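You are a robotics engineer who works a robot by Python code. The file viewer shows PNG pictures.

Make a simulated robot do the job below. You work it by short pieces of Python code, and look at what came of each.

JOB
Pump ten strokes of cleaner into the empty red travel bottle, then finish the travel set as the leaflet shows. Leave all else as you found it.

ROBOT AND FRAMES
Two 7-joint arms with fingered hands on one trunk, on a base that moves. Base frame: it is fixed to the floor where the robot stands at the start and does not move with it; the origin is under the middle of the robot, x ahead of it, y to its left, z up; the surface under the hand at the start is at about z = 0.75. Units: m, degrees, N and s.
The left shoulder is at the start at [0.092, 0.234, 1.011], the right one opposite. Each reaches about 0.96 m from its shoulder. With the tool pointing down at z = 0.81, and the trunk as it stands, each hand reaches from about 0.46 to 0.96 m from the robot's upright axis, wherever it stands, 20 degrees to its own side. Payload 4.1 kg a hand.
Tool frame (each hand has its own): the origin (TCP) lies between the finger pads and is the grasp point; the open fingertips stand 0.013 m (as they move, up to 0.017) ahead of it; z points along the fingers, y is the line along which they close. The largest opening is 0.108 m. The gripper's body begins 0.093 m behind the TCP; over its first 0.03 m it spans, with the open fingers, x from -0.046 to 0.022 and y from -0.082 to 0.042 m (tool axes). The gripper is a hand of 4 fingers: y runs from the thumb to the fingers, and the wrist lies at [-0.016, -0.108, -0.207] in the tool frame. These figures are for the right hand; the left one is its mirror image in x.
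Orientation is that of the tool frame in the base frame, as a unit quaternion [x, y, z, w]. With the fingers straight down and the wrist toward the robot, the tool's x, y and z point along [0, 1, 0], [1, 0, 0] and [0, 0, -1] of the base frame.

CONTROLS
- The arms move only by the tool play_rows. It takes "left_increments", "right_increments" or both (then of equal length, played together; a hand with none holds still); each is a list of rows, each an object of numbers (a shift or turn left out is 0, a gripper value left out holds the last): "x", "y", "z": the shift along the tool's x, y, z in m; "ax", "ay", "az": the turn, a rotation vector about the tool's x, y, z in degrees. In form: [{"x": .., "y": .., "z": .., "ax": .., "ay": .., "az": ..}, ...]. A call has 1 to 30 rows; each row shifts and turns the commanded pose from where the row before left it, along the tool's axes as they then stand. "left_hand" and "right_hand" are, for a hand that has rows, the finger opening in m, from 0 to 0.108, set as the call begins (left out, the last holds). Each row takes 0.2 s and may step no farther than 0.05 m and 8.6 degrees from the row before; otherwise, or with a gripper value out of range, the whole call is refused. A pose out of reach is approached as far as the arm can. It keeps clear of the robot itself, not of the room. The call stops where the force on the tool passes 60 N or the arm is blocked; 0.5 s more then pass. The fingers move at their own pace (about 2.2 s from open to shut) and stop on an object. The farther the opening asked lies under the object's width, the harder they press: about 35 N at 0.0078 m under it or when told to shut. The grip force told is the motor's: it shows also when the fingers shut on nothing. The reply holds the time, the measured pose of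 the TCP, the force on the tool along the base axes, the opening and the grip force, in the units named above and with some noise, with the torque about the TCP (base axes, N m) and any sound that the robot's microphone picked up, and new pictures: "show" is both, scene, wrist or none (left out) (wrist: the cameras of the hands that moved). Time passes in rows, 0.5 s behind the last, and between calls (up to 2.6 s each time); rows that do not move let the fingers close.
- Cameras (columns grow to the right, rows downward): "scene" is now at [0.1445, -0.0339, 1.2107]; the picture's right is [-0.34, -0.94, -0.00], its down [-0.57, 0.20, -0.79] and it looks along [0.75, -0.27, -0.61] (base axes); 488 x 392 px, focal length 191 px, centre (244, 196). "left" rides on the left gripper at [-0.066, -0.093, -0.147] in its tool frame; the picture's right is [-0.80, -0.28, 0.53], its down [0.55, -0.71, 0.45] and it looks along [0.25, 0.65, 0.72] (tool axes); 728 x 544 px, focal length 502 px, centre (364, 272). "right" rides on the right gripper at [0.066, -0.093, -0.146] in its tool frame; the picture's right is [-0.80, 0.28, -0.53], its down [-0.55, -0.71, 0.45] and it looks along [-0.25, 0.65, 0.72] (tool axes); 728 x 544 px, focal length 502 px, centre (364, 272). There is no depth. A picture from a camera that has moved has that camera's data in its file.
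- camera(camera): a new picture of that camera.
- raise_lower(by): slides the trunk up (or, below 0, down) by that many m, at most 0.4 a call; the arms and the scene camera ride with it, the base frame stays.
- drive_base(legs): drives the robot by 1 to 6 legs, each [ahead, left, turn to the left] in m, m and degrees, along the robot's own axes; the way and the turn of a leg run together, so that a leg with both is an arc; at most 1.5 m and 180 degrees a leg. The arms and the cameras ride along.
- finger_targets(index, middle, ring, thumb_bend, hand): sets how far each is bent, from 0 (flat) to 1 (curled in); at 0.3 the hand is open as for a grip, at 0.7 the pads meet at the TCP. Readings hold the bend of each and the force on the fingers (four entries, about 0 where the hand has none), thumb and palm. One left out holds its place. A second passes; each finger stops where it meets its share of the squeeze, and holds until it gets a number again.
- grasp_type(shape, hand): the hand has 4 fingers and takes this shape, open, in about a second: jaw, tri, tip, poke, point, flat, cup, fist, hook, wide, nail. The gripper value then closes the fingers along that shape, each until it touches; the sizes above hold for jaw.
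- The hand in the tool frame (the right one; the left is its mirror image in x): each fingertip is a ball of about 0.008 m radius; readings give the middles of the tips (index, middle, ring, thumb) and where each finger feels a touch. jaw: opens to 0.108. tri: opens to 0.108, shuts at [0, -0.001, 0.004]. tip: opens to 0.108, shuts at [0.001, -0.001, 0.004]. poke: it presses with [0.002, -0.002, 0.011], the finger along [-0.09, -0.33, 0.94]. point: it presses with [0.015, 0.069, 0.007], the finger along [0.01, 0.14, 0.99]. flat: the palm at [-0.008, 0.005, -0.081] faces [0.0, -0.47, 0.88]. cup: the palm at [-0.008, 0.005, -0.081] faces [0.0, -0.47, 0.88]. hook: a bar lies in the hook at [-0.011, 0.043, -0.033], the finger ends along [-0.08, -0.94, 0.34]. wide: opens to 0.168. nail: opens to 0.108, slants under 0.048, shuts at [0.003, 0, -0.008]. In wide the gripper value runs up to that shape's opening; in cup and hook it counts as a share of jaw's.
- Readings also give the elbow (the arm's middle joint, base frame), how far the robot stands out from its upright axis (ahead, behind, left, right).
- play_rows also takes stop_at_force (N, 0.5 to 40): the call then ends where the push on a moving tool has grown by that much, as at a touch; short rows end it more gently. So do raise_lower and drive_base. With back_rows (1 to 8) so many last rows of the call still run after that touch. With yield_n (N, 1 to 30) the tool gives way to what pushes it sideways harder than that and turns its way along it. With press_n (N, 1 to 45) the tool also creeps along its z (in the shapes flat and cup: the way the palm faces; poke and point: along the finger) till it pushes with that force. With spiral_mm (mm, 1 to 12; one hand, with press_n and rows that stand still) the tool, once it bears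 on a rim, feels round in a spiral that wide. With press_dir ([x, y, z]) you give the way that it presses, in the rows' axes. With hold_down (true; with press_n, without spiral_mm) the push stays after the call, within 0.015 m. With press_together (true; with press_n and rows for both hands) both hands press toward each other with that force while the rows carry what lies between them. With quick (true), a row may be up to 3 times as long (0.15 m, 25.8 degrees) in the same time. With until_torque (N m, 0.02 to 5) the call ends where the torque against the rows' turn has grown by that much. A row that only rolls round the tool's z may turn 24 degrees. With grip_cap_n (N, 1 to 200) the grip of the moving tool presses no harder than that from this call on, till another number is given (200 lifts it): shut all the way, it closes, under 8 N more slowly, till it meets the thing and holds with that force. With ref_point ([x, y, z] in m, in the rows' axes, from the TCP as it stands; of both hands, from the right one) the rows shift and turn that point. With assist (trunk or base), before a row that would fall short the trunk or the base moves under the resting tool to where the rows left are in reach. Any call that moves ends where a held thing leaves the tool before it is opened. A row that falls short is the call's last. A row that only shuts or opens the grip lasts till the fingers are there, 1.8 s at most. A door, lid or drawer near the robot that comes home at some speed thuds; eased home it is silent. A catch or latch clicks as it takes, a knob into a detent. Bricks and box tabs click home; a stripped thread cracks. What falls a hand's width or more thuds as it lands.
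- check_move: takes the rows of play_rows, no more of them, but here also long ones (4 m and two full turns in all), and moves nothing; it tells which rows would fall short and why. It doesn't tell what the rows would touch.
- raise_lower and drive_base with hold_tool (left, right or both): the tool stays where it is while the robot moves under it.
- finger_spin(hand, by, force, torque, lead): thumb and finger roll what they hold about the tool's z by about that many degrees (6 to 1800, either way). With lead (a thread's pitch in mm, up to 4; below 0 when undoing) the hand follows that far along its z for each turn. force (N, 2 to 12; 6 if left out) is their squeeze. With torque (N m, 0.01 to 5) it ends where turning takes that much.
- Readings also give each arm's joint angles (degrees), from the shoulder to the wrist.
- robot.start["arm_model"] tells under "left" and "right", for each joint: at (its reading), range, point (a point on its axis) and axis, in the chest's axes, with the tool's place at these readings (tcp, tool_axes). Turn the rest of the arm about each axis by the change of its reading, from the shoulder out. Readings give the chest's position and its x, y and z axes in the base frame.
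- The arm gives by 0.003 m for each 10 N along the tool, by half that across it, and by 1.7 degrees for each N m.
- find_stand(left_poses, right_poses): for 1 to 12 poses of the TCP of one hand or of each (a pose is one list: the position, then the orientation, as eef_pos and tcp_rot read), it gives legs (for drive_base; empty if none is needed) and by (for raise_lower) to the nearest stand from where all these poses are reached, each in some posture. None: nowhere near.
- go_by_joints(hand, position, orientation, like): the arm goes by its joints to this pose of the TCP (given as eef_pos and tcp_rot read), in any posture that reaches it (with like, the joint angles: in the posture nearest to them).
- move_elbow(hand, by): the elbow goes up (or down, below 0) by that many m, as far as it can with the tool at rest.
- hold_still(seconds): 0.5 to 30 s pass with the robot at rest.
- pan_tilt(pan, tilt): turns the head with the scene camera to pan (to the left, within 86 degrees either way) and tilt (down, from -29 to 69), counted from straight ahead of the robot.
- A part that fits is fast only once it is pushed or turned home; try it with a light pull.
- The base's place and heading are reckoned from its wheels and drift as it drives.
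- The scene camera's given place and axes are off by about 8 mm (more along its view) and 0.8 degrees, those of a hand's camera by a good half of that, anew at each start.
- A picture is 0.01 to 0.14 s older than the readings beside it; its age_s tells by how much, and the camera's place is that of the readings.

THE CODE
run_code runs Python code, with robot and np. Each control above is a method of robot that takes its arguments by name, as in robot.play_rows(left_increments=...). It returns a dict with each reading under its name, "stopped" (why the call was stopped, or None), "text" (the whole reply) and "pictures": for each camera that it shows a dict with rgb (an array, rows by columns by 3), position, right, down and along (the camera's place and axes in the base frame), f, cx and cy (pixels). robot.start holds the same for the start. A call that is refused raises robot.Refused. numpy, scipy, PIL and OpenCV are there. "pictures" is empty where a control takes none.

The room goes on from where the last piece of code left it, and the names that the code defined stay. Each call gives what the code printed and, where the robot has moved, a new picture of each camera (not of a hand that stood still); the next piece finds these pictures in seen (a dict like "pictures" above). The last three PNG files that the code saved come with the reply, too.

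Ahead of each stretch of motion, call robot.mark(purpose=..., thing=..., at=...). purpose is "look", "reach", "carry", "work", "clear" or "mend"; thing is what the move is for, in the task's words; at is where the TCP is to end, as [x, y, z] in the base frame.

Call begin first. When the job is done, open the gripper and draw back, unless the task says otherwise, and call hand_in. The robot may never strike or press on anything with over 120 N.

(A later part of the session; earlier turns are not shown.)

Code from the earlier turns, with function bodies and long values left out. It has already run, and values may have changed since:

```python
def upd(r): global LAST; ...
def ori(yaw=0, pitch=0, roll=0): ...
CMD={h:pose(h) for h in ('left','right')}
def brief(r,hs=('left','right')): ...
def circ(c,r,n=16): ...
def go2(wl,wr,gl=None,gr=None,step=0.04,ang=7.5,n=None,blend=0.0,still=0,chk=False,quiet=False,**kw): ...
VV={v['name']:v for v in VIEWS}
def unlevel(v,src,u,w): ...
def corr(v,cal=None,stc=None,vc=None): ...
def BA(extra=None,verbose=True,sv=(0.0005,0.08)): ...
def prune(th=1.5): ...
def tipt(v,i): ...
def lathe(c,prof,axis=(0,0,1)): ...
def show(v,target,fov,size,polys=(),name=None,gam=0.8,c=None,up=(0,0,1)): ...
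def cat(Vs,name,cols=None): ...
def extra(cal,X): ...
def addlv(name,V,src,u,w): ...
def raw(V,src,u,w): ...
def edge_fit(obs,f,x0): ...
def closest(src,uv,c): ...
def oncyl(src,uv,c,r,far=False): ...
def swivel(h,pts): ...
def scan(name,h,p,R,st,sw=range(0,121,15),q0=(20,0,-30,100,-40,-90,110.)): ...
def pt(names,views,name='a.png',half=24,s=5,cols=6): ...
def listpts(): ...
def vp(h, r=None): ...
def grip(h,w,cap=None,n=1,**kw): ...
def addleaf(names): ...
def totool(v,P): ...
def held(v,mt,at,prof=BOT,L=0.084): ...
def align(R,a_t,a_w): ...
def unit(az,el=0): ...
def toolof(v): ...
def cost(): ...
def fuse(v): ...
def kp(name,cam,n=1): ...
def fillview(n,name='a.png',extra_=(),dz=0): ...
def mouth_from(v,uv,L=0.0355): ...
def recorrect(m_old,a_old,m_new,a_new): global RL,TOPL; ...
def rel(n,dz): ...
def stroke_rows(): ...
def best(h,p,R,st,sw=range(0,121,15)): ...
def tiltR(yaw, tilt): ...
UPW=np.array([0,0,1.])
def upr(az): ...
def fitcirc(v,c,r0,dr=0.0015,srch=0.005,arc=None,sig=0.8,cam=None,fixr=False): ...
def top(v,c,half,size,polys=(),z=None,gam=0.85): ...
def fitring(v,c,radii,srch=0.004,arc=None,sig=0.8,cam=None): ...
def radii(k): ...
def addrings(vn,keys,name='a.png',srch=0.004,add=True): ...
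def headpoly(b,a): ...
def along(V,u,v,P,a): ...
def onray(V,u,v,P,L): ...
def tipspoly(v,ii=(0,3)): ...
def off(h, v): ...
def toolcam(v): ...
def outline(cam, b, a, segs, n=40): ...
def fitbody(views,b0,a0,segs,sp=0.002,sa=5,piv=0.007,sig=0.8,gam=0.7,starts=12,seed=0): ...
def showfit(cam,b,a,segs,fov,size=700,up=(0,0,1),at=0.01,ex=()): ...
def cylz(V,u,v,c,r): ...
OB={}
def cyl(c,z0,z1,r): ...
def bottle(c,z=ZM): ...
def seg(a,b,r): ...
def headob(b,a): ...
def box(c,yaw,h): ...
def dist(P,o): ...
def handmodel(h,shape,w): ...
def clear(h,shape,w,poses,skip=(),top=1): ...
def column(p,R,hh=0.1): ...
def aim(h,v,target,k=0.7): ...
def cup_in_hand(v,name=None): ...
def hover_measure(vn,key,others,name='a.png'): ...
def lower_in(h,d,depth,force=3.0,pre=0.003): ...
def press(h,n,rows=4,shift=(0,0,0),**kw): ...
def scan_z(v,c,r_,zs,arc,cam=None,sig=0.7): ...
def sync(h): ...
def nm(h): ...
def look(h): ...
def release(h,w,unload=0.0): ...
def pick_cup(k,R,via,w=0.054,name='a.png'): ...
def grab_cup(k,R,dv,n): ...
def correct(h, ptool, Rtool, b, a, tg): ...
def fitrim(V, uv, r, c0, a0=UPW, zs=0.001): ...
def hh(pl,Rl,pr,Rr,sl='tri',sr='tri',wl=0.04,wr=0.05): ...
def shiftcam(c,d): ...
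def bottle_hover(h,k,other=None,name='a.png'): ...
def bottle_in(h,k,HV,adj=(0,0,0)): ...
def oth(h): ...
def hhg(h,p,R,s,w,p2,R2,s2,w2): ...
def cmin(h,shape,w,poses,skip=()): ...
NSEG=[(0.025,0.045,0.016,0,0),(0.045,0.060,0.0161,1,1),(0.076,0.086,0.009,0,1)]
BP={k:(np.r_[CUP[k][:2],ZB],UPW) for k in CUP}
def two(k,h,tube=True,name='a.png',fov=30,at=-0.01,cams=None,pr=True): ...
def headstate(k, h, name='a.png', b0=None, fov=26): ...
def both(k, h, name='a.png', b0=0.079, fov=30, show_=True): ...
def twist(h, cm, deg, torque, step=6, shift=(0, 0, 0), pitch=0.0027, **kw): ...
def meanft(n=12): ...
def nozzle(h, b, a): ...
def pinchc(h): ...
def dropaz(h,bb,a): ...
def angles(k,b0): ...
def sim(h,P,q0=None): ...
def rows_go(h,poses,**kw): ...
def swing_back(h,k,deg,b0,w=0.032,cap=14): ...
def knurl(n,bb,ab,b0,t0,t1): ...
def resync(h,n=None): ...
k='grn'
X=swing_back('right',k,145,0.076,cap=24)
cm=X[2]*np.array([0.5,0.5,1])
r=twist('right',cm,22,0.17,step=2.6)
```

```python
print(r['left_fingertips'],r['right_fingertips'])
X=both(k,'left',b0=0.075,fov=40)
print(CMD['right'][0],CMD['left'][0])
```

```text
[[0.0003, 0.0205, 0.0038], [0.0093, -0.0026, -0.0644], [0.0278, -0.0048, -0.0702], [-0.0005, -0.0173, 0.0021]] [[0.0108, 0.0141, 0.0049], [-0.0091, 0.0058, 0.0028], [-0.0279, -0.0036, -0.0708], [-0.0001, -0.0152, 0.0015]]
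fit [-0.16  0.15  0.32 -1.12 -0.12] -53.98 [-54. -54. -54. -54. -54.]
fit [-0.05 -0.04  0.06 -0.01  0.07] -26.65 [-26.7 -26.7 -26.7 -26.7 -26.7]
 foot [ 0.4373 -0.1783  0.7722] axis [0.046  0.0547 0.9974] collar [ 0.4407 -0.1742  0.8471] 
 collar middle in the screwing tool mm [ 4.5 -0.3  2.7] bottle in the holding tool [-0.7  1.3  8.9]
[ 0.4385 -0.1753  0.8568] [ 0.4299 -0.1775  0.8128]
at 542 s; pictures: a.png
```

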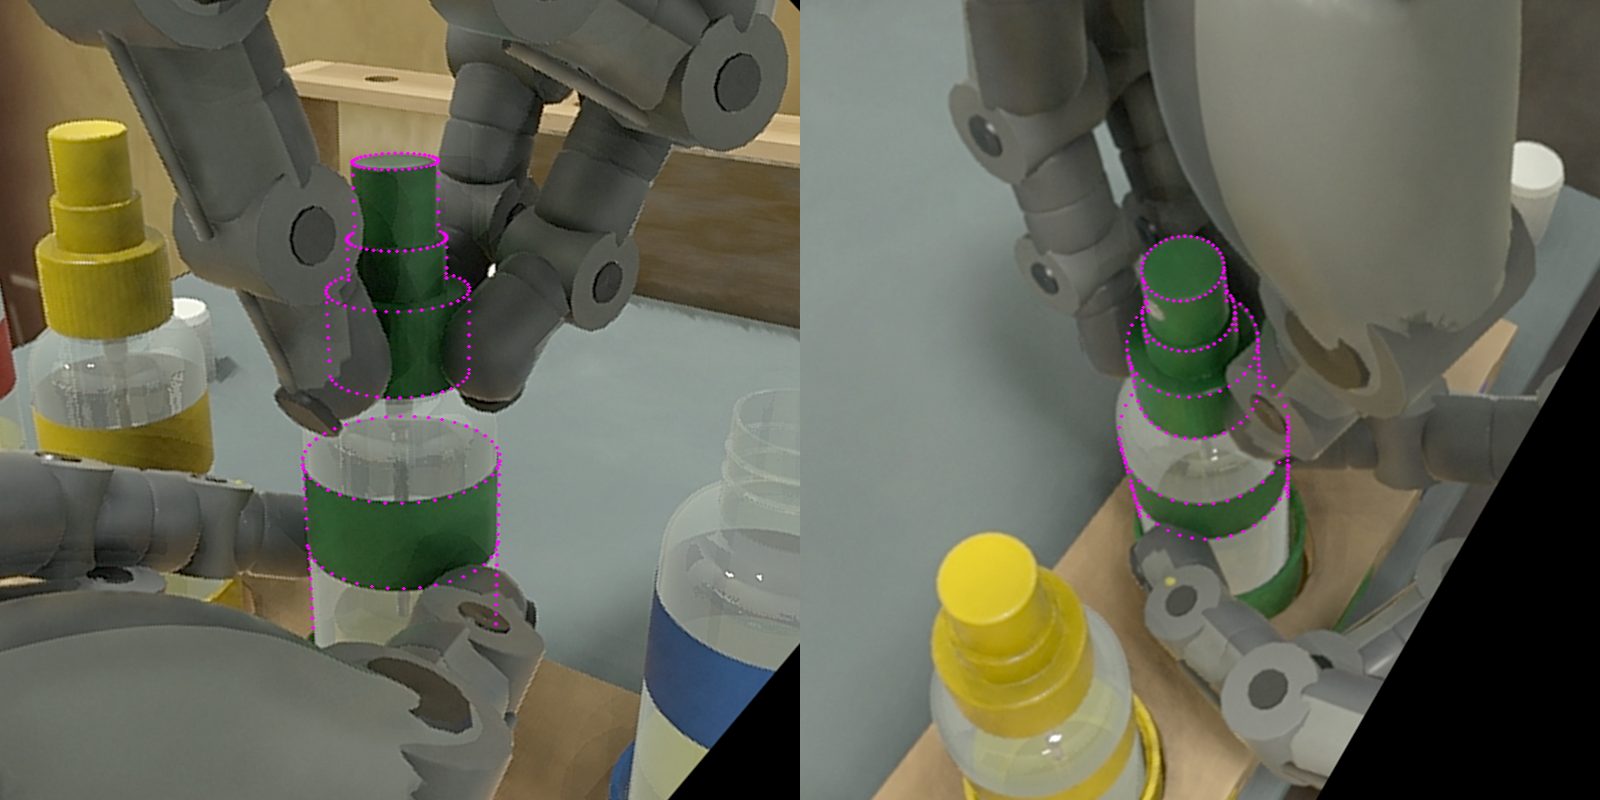

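```python
robot.mark(purpose='mend',thing='green head',at=[float(x) for x in CMD['right'][0]])
r=upd(robot.play_rows(right_increments=[dict(x=0.)]*2,right_hand=0.032,left_increments=[dict(x=0.)]*2,left_hand=0.038))
resync('right',4);resync('left',4)
brief(r)
BP[k]=(np.array([0.4372,-0.1775,0.771]),np.array([0.01,0.0,1.]))
X=both(k,'left',b0=0.075,fov=40)
print(CMD['right'][0],CMD['left'][0],CMD['right'][1].as_matrix().round(3))
```

```text
Traceback (most recent call last):
  File "code202", line 3, in <module>
    resync('right',4);resync('left',4)
    ~~~~~~^^^^^^^^^^^
  File "code187", line 3, in resync
    n=n or look(h);CMD[h]=(VV[n]['tool'][0].copy(),VV[n]['tool'][1])
                           ~~^^^
KeyError: 4
at 545 s; pictures: scene, right, left
```

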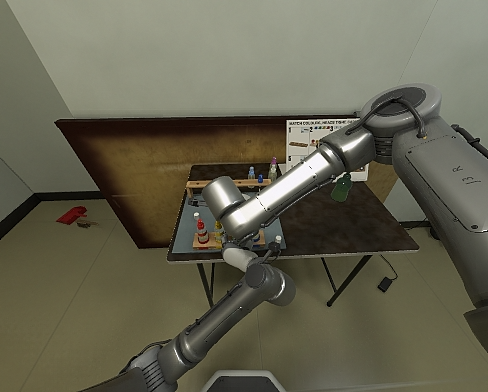

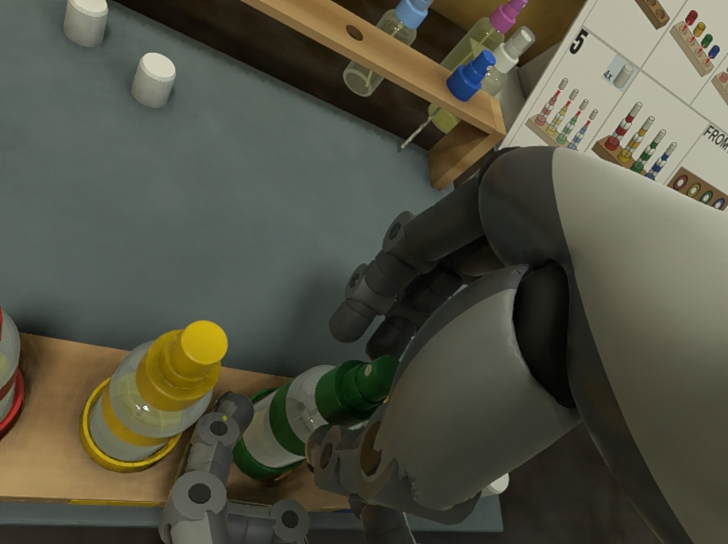

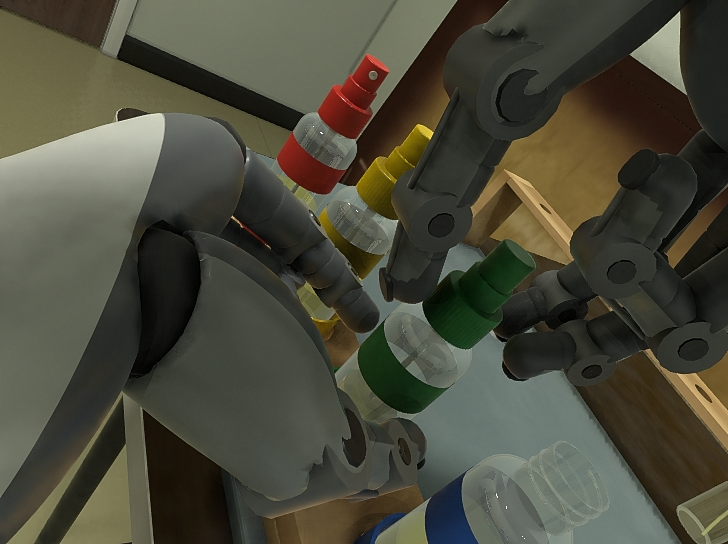

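```python
resync('right');resync('left')
BP[k]=(np.array([0.4372,-0.1775,0.771]),np.array([0.0,0.0,1.]))
X=both(k,'left',b0=0.075,fov=40)
X=both(k,'left',b0=0.075,fov=40)
print(CMD['right'][0],CMD['left'][0],CMD['right'][1].as_matrix().round(3))
```

```text
fit [-0.38 -1.78 -0.4   0.4  -0.01] -57.33 [-57.3 -57.3 -57.3 -57.3 -57.3]
fit [-0.32  0.36 -0.12 -0.02 -0.21] -26.28 [-26.3 -26.3 -26.3 -26.3 -26.3]
 foot [ 0.4368 -0.1797  0.7706] axis [0.0009 0.0069 1.    ] collar [ 0.4368 -0.1792  0.8456] 
 collar middle in the screwing tool mm [-2.  -2.7  3.3] bottle in the holding tool [ 1.5 -1.6  8.3]
fit [-0.01 -0.   -0.   -0.02  0.01] -56.56 [-56.6 -56.6 -56.6 -56.6 -56.6]
fit [-0.31  0.37 -0.13  0.01 -0.23] -26.01 [-26. -26. -26. -26. -26.]
 foot [ 0.4368 -0.1797  0.7706] axis [0.0006 0.0066 1.    ] collar [ 0.4368 -0.1792  0.8456] 
 collar middle in the screwing tool mm [-2.  -2.7  3.3] bottle in the holding tool [ 1.5 -1.6  8.3]
[ 0.4397 -0.1777  0.8555] [ 0.4296 -0.1776  0.8139] [[ 0.327  0.945 -0.009]
 [ 0.945 -0.327 -0.013]
 [-0.015 -0.004 -1.   ]]
at 545 s; pictures: a.png
```

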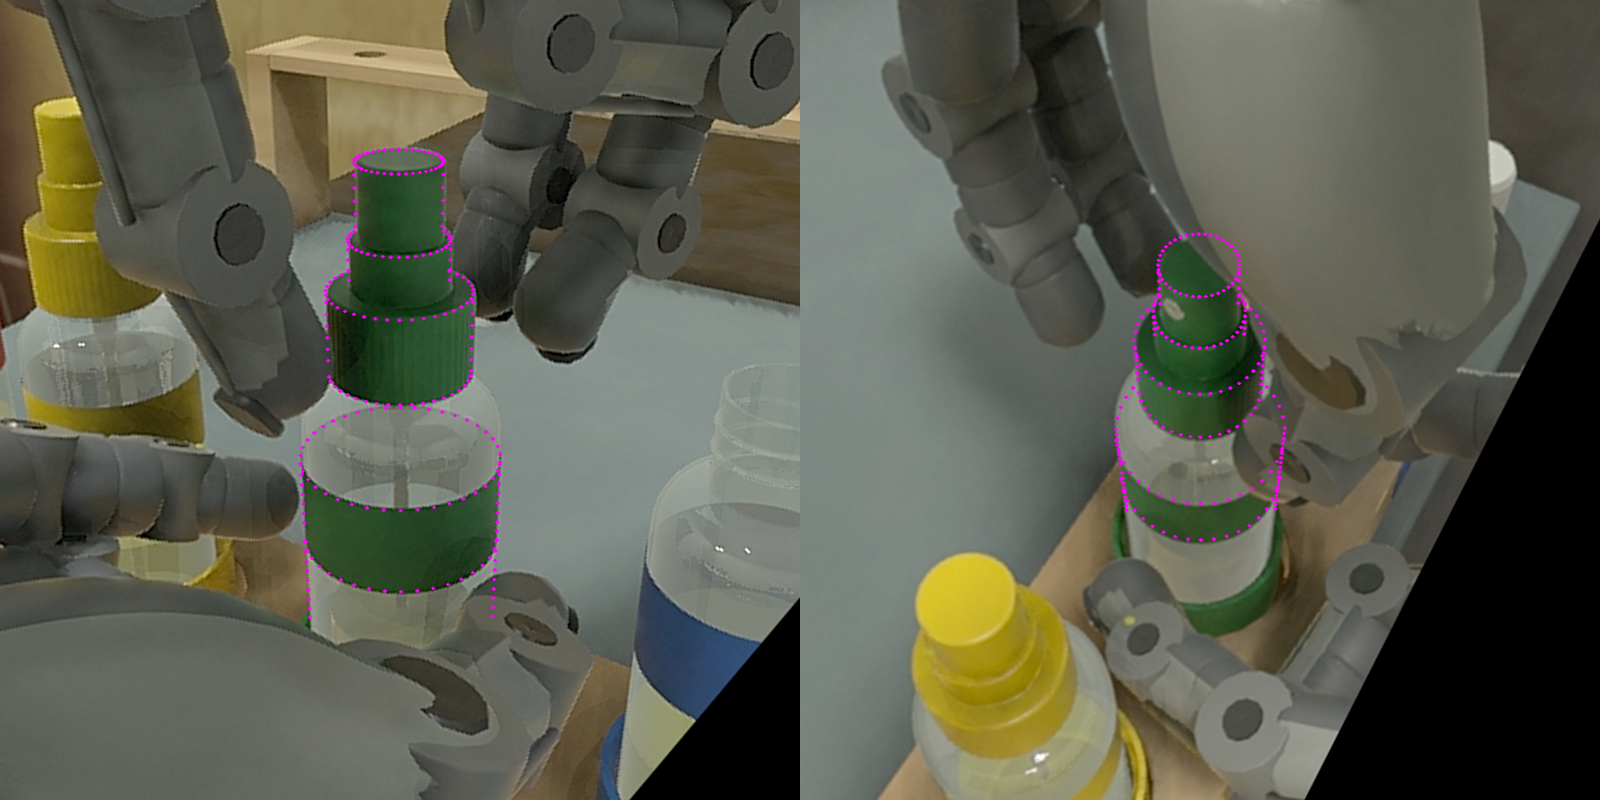

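```python
bb,ab,cm,ps,Rs=X
pl,Rl=CMD['left'];pr_,Rr=CMD['right']
Rn=ori(15)
c=bb+ab*(0.075+0.00675)
pn=c-Rn.apply([0.0,0,0.0045])
print(pn)
go2([(pl+[0.0042,-0.0006,0],Rl)],[(pn,Rn)],n=5,still=0)
r=upd(robot.play_rows(left_increments=[dict(x=0.)],left_hand=0.0,grip_cap_n=24));brief(r,('left',))
X=both(k,'left',b0=0.075,fov=40)
```

```text
[ 0.4368 -0.1791  0.8568]
left p [ 0.4355 -0.1776  0.8133] z [ 0.939 -0.023 -0.344] y [ 0.024  1.    -0.003] F [0.5, -0.4, -0.2] T [0.0, 0.02, -0.06] w 0.0396 g 0.0 ff [0.0, 0.0, 0.0, 0.0, 0.1, 0.1] J [14.9, -0.8, -48.7, 113.6, 112.6, 103.9, -42.7]
right p [ 0.4367 -0.1797  0.8578] z [-0.004 -0.002 -1.   ] y [ 0.965  0.261 -0.004] F [0.1, 0.1, 0.2] T [0.03, -0.02, -0.02] w 0.0327 g 0.0 ff [0.0, 0.0, 0.0, 0.0, 0.0, 0.0] J [96.2, 37.9, -109.8, 124.5, 37.7, -63.6, 112.6]
   left joints allow a turn about the tool's z of : [180.0, -20.0]
   right joints allow a turn about the tool's z of : [80.0, -250.0]
   left err mm [ 1.7  0.6 -0.6] deg [ 0.03 -0.06  0.02]
   right err mm [-0.1 -0.6  1. ] deg [-0.11  0.23  0.11]
left p [ 0.4356 -0.1776  0.8132] z [ 0.939 -0.023 -0.344] y [ 0.024  1.    -0.003] F [-0.8, 1.3, 0.5] T [0.0, -0.01, -0.01] w 0.0236 g 24.0 ff [22.7, 0.0, 0.1, 0.0, 22.4, 0.1] J [14.9, -0.8, -48.7, 113.6, 112.6, 103.9, -42.7]
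   left_mean force : [-0.03, 0.04, 0.06]
   left_touch : [[-0.0007, 0.0151, 0.003], None, None, [0.0004, -0.0154, 0.0015]]
   right_mean force : [-0.04, 0.11, 0.01]
   left joints allow a turn about the tool's z of : [180.0, -20.0]
fit [-3.34  0.99  1.25 -0.78  1.79] -51.23 [-51.2 -51.2 -51.2 -51.2 -51.2]
fit [-0.01 -0.02  0.01 -0.11  0.18] -31.14 [-31.1 -31.1 -31.1 -31.1 -31.1]
 foot [ 0.4354 -0.1781  0.7719] axis [-0.0318 -0.0039  0.9995] collar [ 0.433  -0.1783  0.8468] 
 collar middle in the screwing tool mm [ 2.1 -3.5  3.8] bottle in the holding tool [ 2.6 -0.2 -0.8]
at 550 s; pictures: scene, right, left, a.png
```

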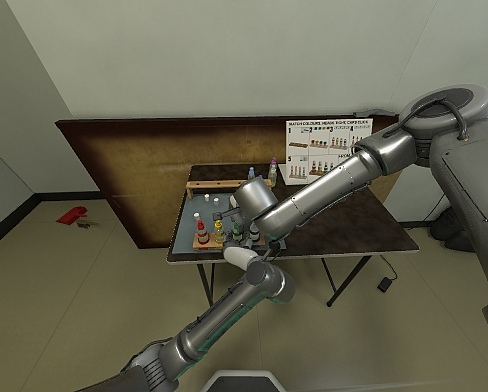

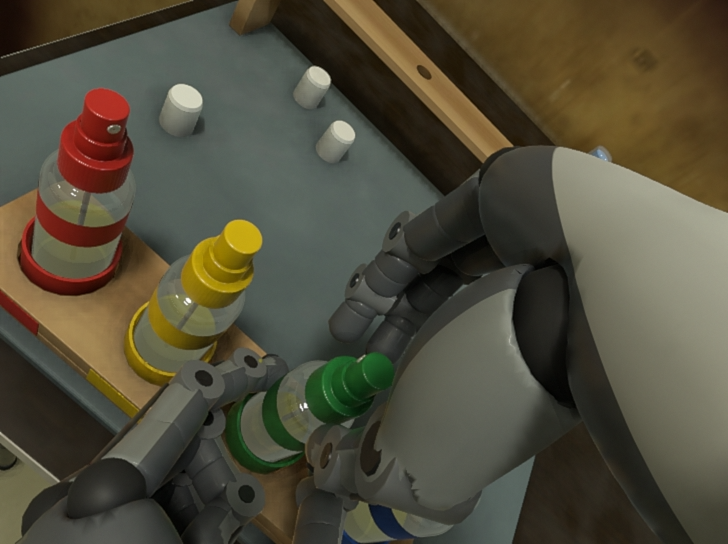

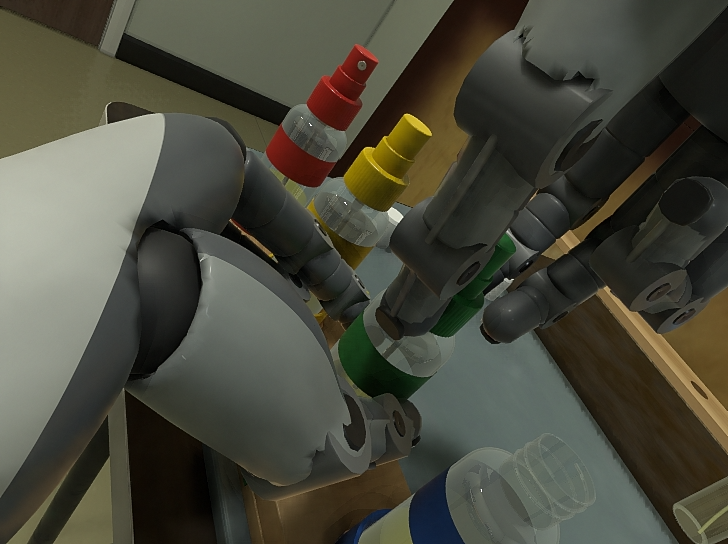

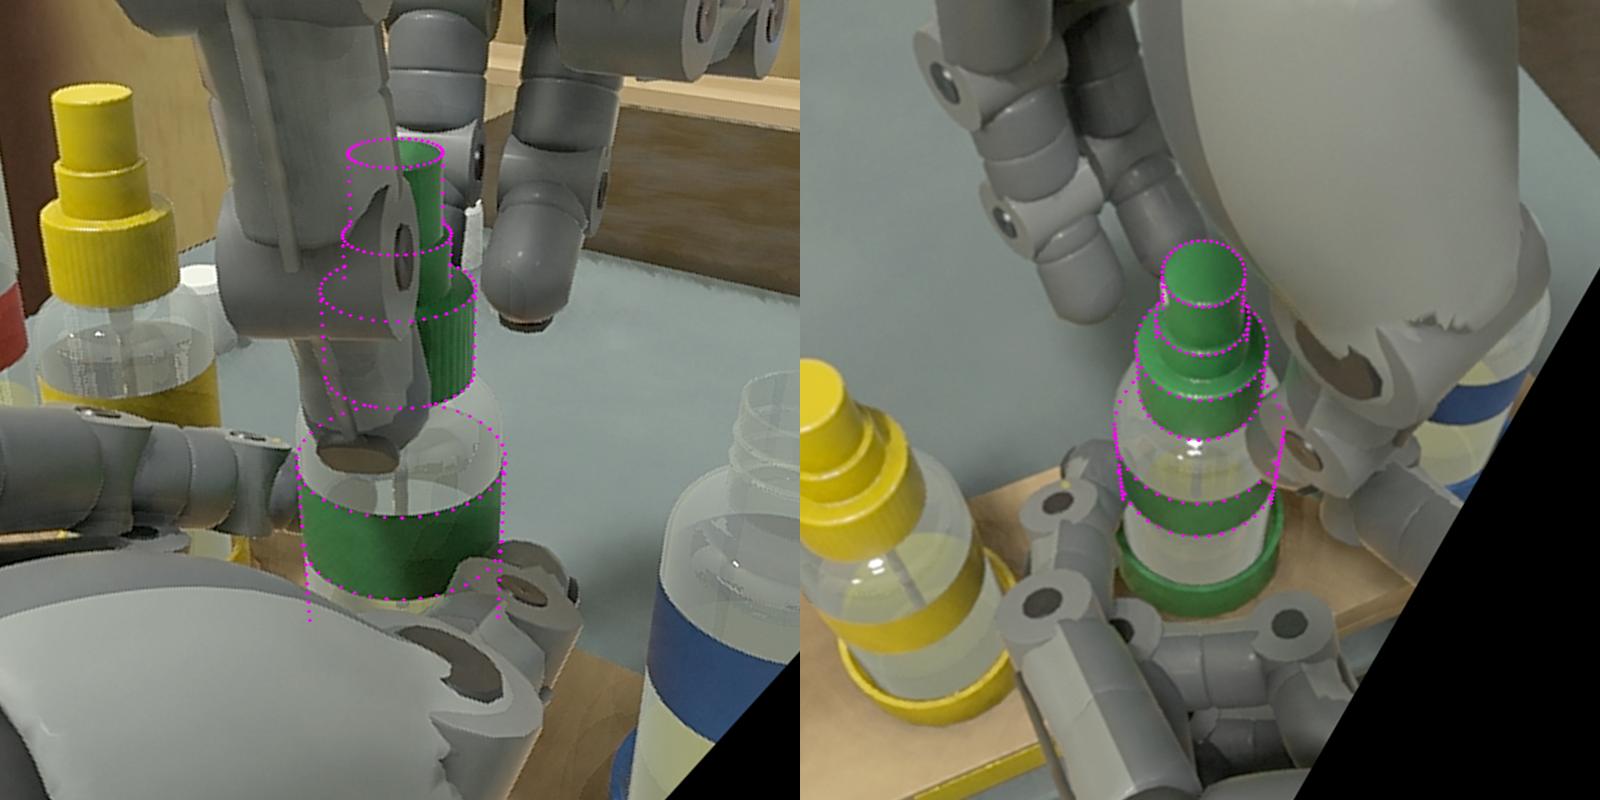

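```python
bb,ab,cm,ps,Rs=X
pl,Rl=CMD['left'];pr_,Rr=CMD['right']
d=Rs.apply(cm-[0.0,0,0.0045])
go2([(pl+[0.0010,0,0],Rl)],[(pr_+d+[0.002,0,0],Rr)],n=1,still=1,quiet=True)
X=both(k,'left',b0=0.075,fov=40)
```

```text
fit [ 2.44 -0.86 -0.2   0.26 -0.86] -53.17 [-53.2 -53.2 -53.2 -53.1 -53.1]
fit [-0.58  0.3  -0.09 -0.06  0.43] -29.72 [-29.7 -29.7 -29.7 -29.7 -29.7]
 foot [ 0.4369 -0.1791  0.7716] axis [-0.0164 -0.001   0.9999] collar [ 0.4357 -0.1792  0.8466] 
 collar middle in the screwing tool mm [-0.7 -0.   4.8] bottle in the holding tool [3.2 0.7 0. ]
at 556 s; pictures: scene, a.png
```

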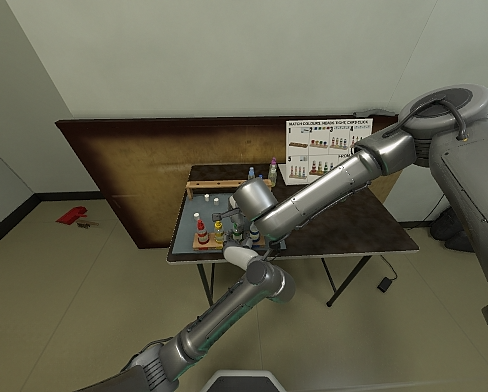

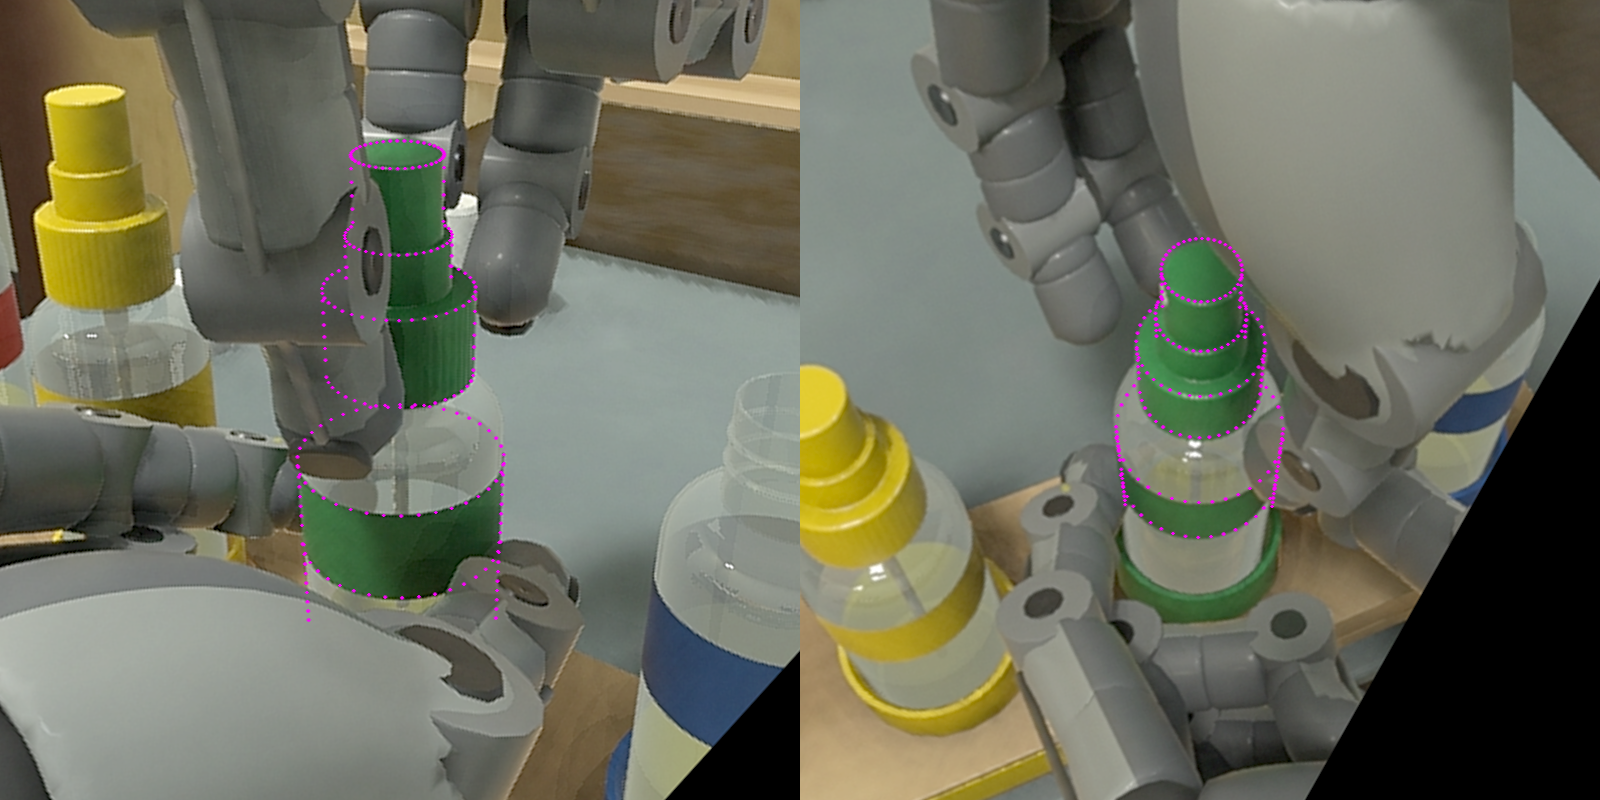

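```python
robot.mark(purpose='work',thing='green head',at=[float(x) for x in CMD['right'][0]])
r=upd(robot.play_rows(right_increments=[dict(x=0.)],right_hand=0.0,grip_cap_n=24));brief(r,('right',))
n0=look('right')
r=twist('right',np.array([0,0,0.0045]),36,0.19,step=3.0)
X=both(k,'left',b0=0.075,fov=40)
```

```text
right p [ 0.4343 -0.178   0.8573] z [-0.003 -0.    -1.   ] y [ 0.966  0.258 -0.003] F [-0.2, 0.9, 0.9] T [-0.01, -0.03, -0.01] w 0.0134 g 24.1 ff [9.5, 9.8, 0.1, 0.1, 20.0, 0.0] J [96.1, 37.7, -109.6, 124.8, 37.6, -64.0, 113.0]
   left_mean force : [-0.24, -0.12, 0.15]
   left_touch : [[0.0001, 0.0153, 0.0026], None, None, [0.0015, -0.0148, 0.0009]]
   right_mean force : [0.12, -0.08, -0.01]
   right_touch : [[0.0068, 0.0086, 0.0049], [-0.0085, 0.0093, 0.0035], None, [-0.0008, -0.0097, 0.0021]]
   right joints allow a turn about the tool's z of : [80.0, -250.0]
STOPPED: stopped in row 7 (right hand): the torque grew by the amount asked; the commanded pose is now the measured one
left p [ 0.4368 -0.1794  0.8145] z [ 0.937 -0.035 -0.348] y [ 0.037  0.999 -0.001] F [0.0, 0.7, -0.7] T [0.03, -0.01, -0.16] w 0.024 g 24.3 ff [23.1, 0.0, 0.0, 0.1, 21.6, 0.1] J [14.9, -0.6, -48.6, 114.0, 113.2, 103.5, -43.1]
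right p [ 0.4327 -0.1779  0.8576] z [-0.006  0.003 -1.   ] y [ 0.998 -0.064 -0.006] F [-0.8, 0.0, 0.7] T [0.03, -0.02, 0.19] w 0.0133 g 23.9 ff [13.2, 8.4, 0.0, 0.0, 20.0, 0.1] J [96.7, 33.1, -106.9, 124.0, 46.5, -76.9, 127.4]
   left_touch : [[-0.001, 0.0147, 0.0015], None, None, [0.0013, -0.0137, 0.0018]]
   right_touch : [[0.007, 0.0073, 0.0037], [-0.0072, 0.0083, 0.0044], None, [0.0, -0.0106, 0.0021]]
   right joints allow a turn about the tool's z of : [60.0, -270.0]
   stopped in row 7 (right hand) : the torque grew by the amount asked; the commanded pose is now the measured one
 turned 18.6 []
fit [-1.31 -0.05  1.    0.24 -2.53] -45.05 [-45.1 -45.1 -45.1 -45.1 -45. ]
fit [-2.11  0.11 -0.25 -0.24  0.62] -19.84 [-19.8 -19.8 -19.8 -19.8 -19.6]
 foot [ 0.4329 -0.1791  0.7727] axis [ 0.028  -0.0014  0.9996] collar [ 0.435  -0.1792  0.8476] 
 collar middle in the screwing tool mm [-1.2 -0.4  3.6] bottle in the holding tool [ 3.4  0.5 -2.3]
at 564 s; pictures: scene, right, a.png
```

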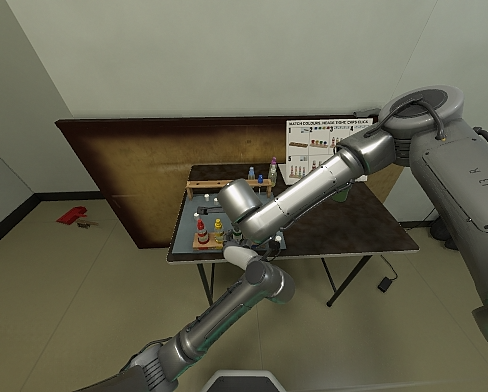

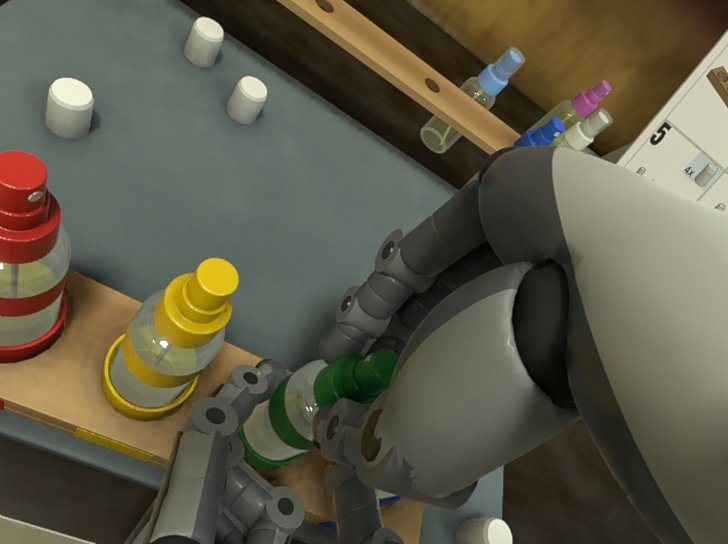

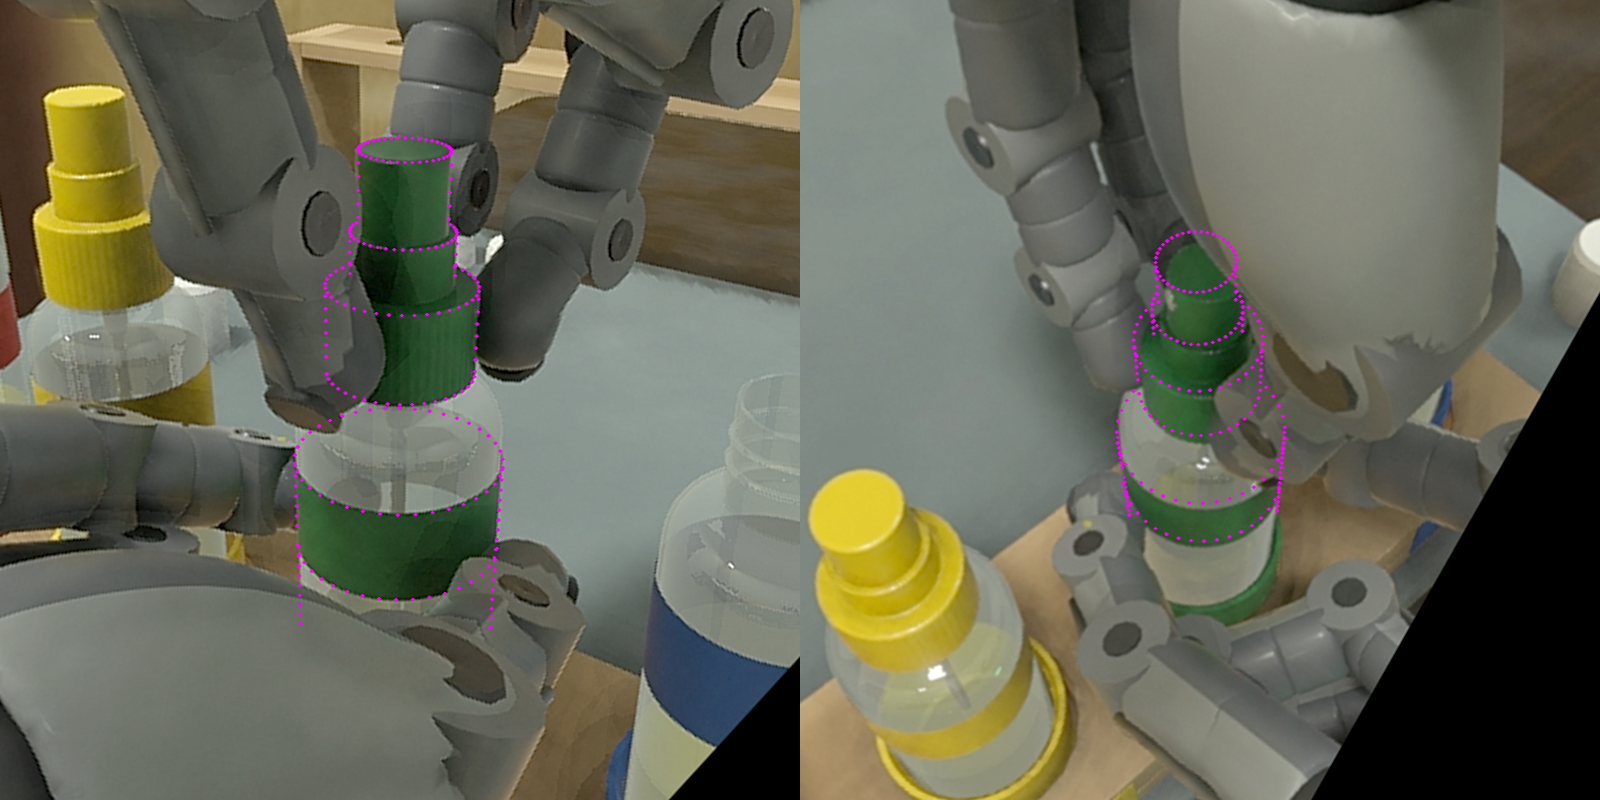

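```python
r=twist('right',np.array([0,0,0.0045]),8,0.055,step=2.0)
b,a=headstate(k,'left',b0=0.075)
```

```text
STOPPED: stopped in row 4 (right hand): the torque grew by the amount asked; the commanded pose is now the measured one
left p [ 0.437  -0.1785  0.8146] z [ 0.937 -0.044 -0.348] y [ 0.046  0.999 -0.002] F [-0.2, 0.0, 0.3] T [-0.02, 0.02, -0.25] w 0.024 g 24.2 ff [23.4, 0.0, 0.1, 0.0, 21.8, 0.1] J [14.9, -0.4, -48.6, 114.2, 113.5, 103.2, -43.2]
right p [ 0.433  -0.1781  0.8574] z [-0.007  0.002 -1.   ] y [ 0.99  -0.14  -0.007] F [0.4, 0.2, 0.5] T [0.02, -0.04, 0.23] w 0.0133 g 23.3 ff [14.8, 9.6, 0.0, 0.0, 19.5, 0.1] J [96.5, 32.0, -105.8, 123.5, 48.8, -79.8, 130.5]
   left_touch : [[-0.0003, 0.0155, 0.0018], None, None, [0.0008, -0.0146, 0.0019]]
   right_touch : [[0.0063, 0.0079, 0.0038], [-0.0072, 0.008, 0.0047], None, [0.0003, -0.0116, 0.0023]]
   right joints allow a turn about the tool's z of : [60.0, -280.0]
   stopped in row 4 (right hand) : the torque grew by the amount asked; the commanded pose is now the measured one
 turned 4.4 []
fit [-1.45  0.34  0.12 -0.06  0.84] -30.66 [-30.7 -30.7 -30.7 -30.7 -30.6]
fit [-0.18 -0.23 -0.09  0.68  0.3 ] -27.96 [-28. -28. -28. -28. -28.]
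 collar above the foot mm 74.91 off [-0.2 -0.3  0. ] tilt 0.7 b [ 0.433  -0.1792  0.8477]
at 567 s; pictures: scene, right, a.png
```

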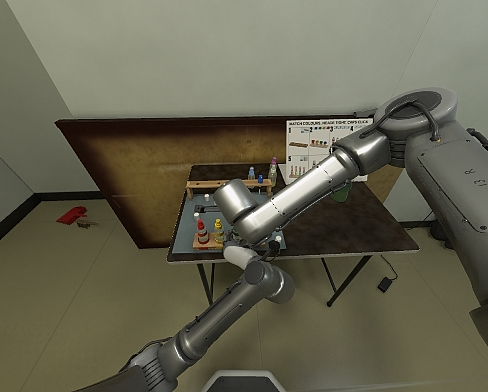

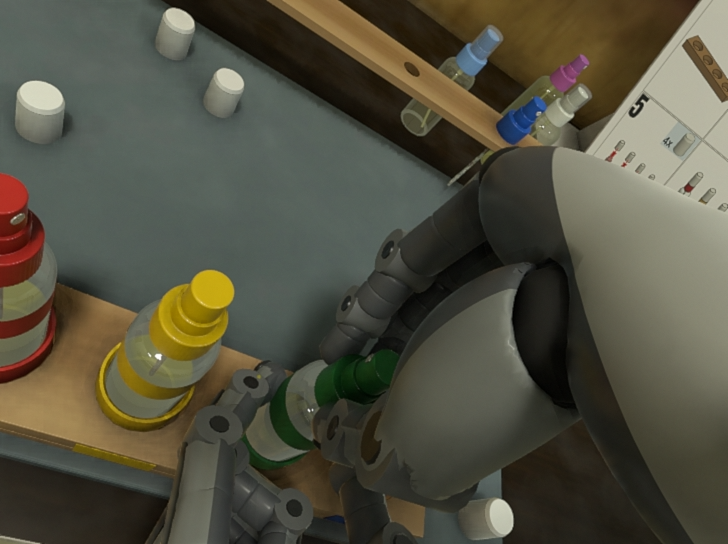

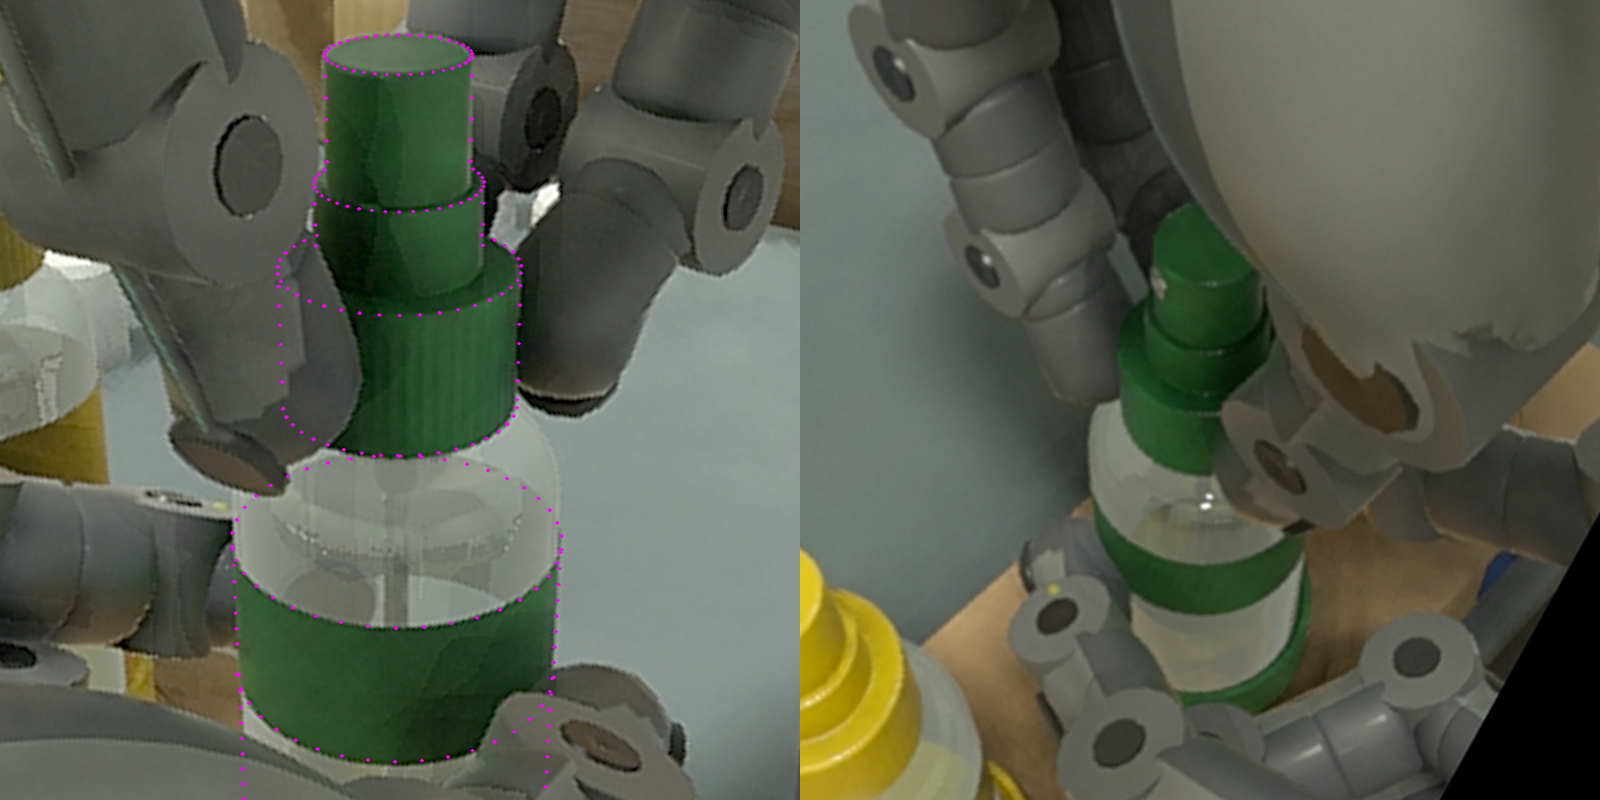

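```python
robot.mark(purpose='clear',thing='green head',at=[float(x) for x in CMD['right'][0]])
r=upd(robot.play_rows(right_increments=[dict(x=0.)]*2,right_hand=0.034,left_increments=[dict(x=0.)]*2,left_hand=0.039))
resync('right');resync('left')
BP[k]=(np.array([0.4365,-0.179,0.771]),np.array([0.0,0.0,1.]))
X=both(k,'left',b0=0.075,fov=40)
cg=np.array([0.4362,-0.1793])
OB['Hgrn']=[('cyl',cg,0.8468,0.8603,0.011),('cyl',cg,0.8468,0.8798,0.0075)]
print(CMD['left'][0],CMD['right'][0])
# blue bottle from the left camera and right camera
cl=corr(VV[look('left')],vc=np.zeros(6));cr=corr(VV[look('right')],vc=np.zeros(6))
b0_=np.array([0.4393,-0.2392,0.7712])
bb,ab=fitbody([cl],b0_,UPW,NSEG,sp=[0.0015,0.0015,0.0005],sa=1.0,piv=0.05)
print(bb,ab)
cat([showfit(cl,bb,ab,NSEG,40,700,at=0.06),show(None,np.array([0.6885,-0.2714,0.84]),20,700,[circ([0.6885,-0.2714,0.8378+0.0135],0.011,30)],c=cr)],'b.png')
```

```text
fit [-2.69  1.9   0.78 -0.01 -0.29] -58.22 [-58.2 -58.2 -58.2 -58.2 -58.2]
fit [-0.55  0.44 -0.23  0.56  0.13] -28.08 [-28.1 -28.1 -28.1 -28.1 -28.1]
 foot [ 0.4335 -0.1771  0.7718] axis [ 0.005  -0.0006  1.    ] collar [ 0.4339 -0.1771  0.8468] 
 collar middle in the screwing tool mm [ 1.2 -0.7  3.9] bottle in the holding tool [ 4.2  1.6 -2.1]
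[ 0.4371 -0.1788  0.814 ] [ 0.4339 -0.178   0.8572]
fit [-0.19  2.95  0.89  0.06 -0.6 ] -19.75 [-19.7 -19.7 -19.7 -19.7 -19.7]
[ 0.4386 -0.2363  0.7721] [ 0.0106 -0.      0.9999]
at 575 s; pictures: scene, right, left, a.png, b.png
```

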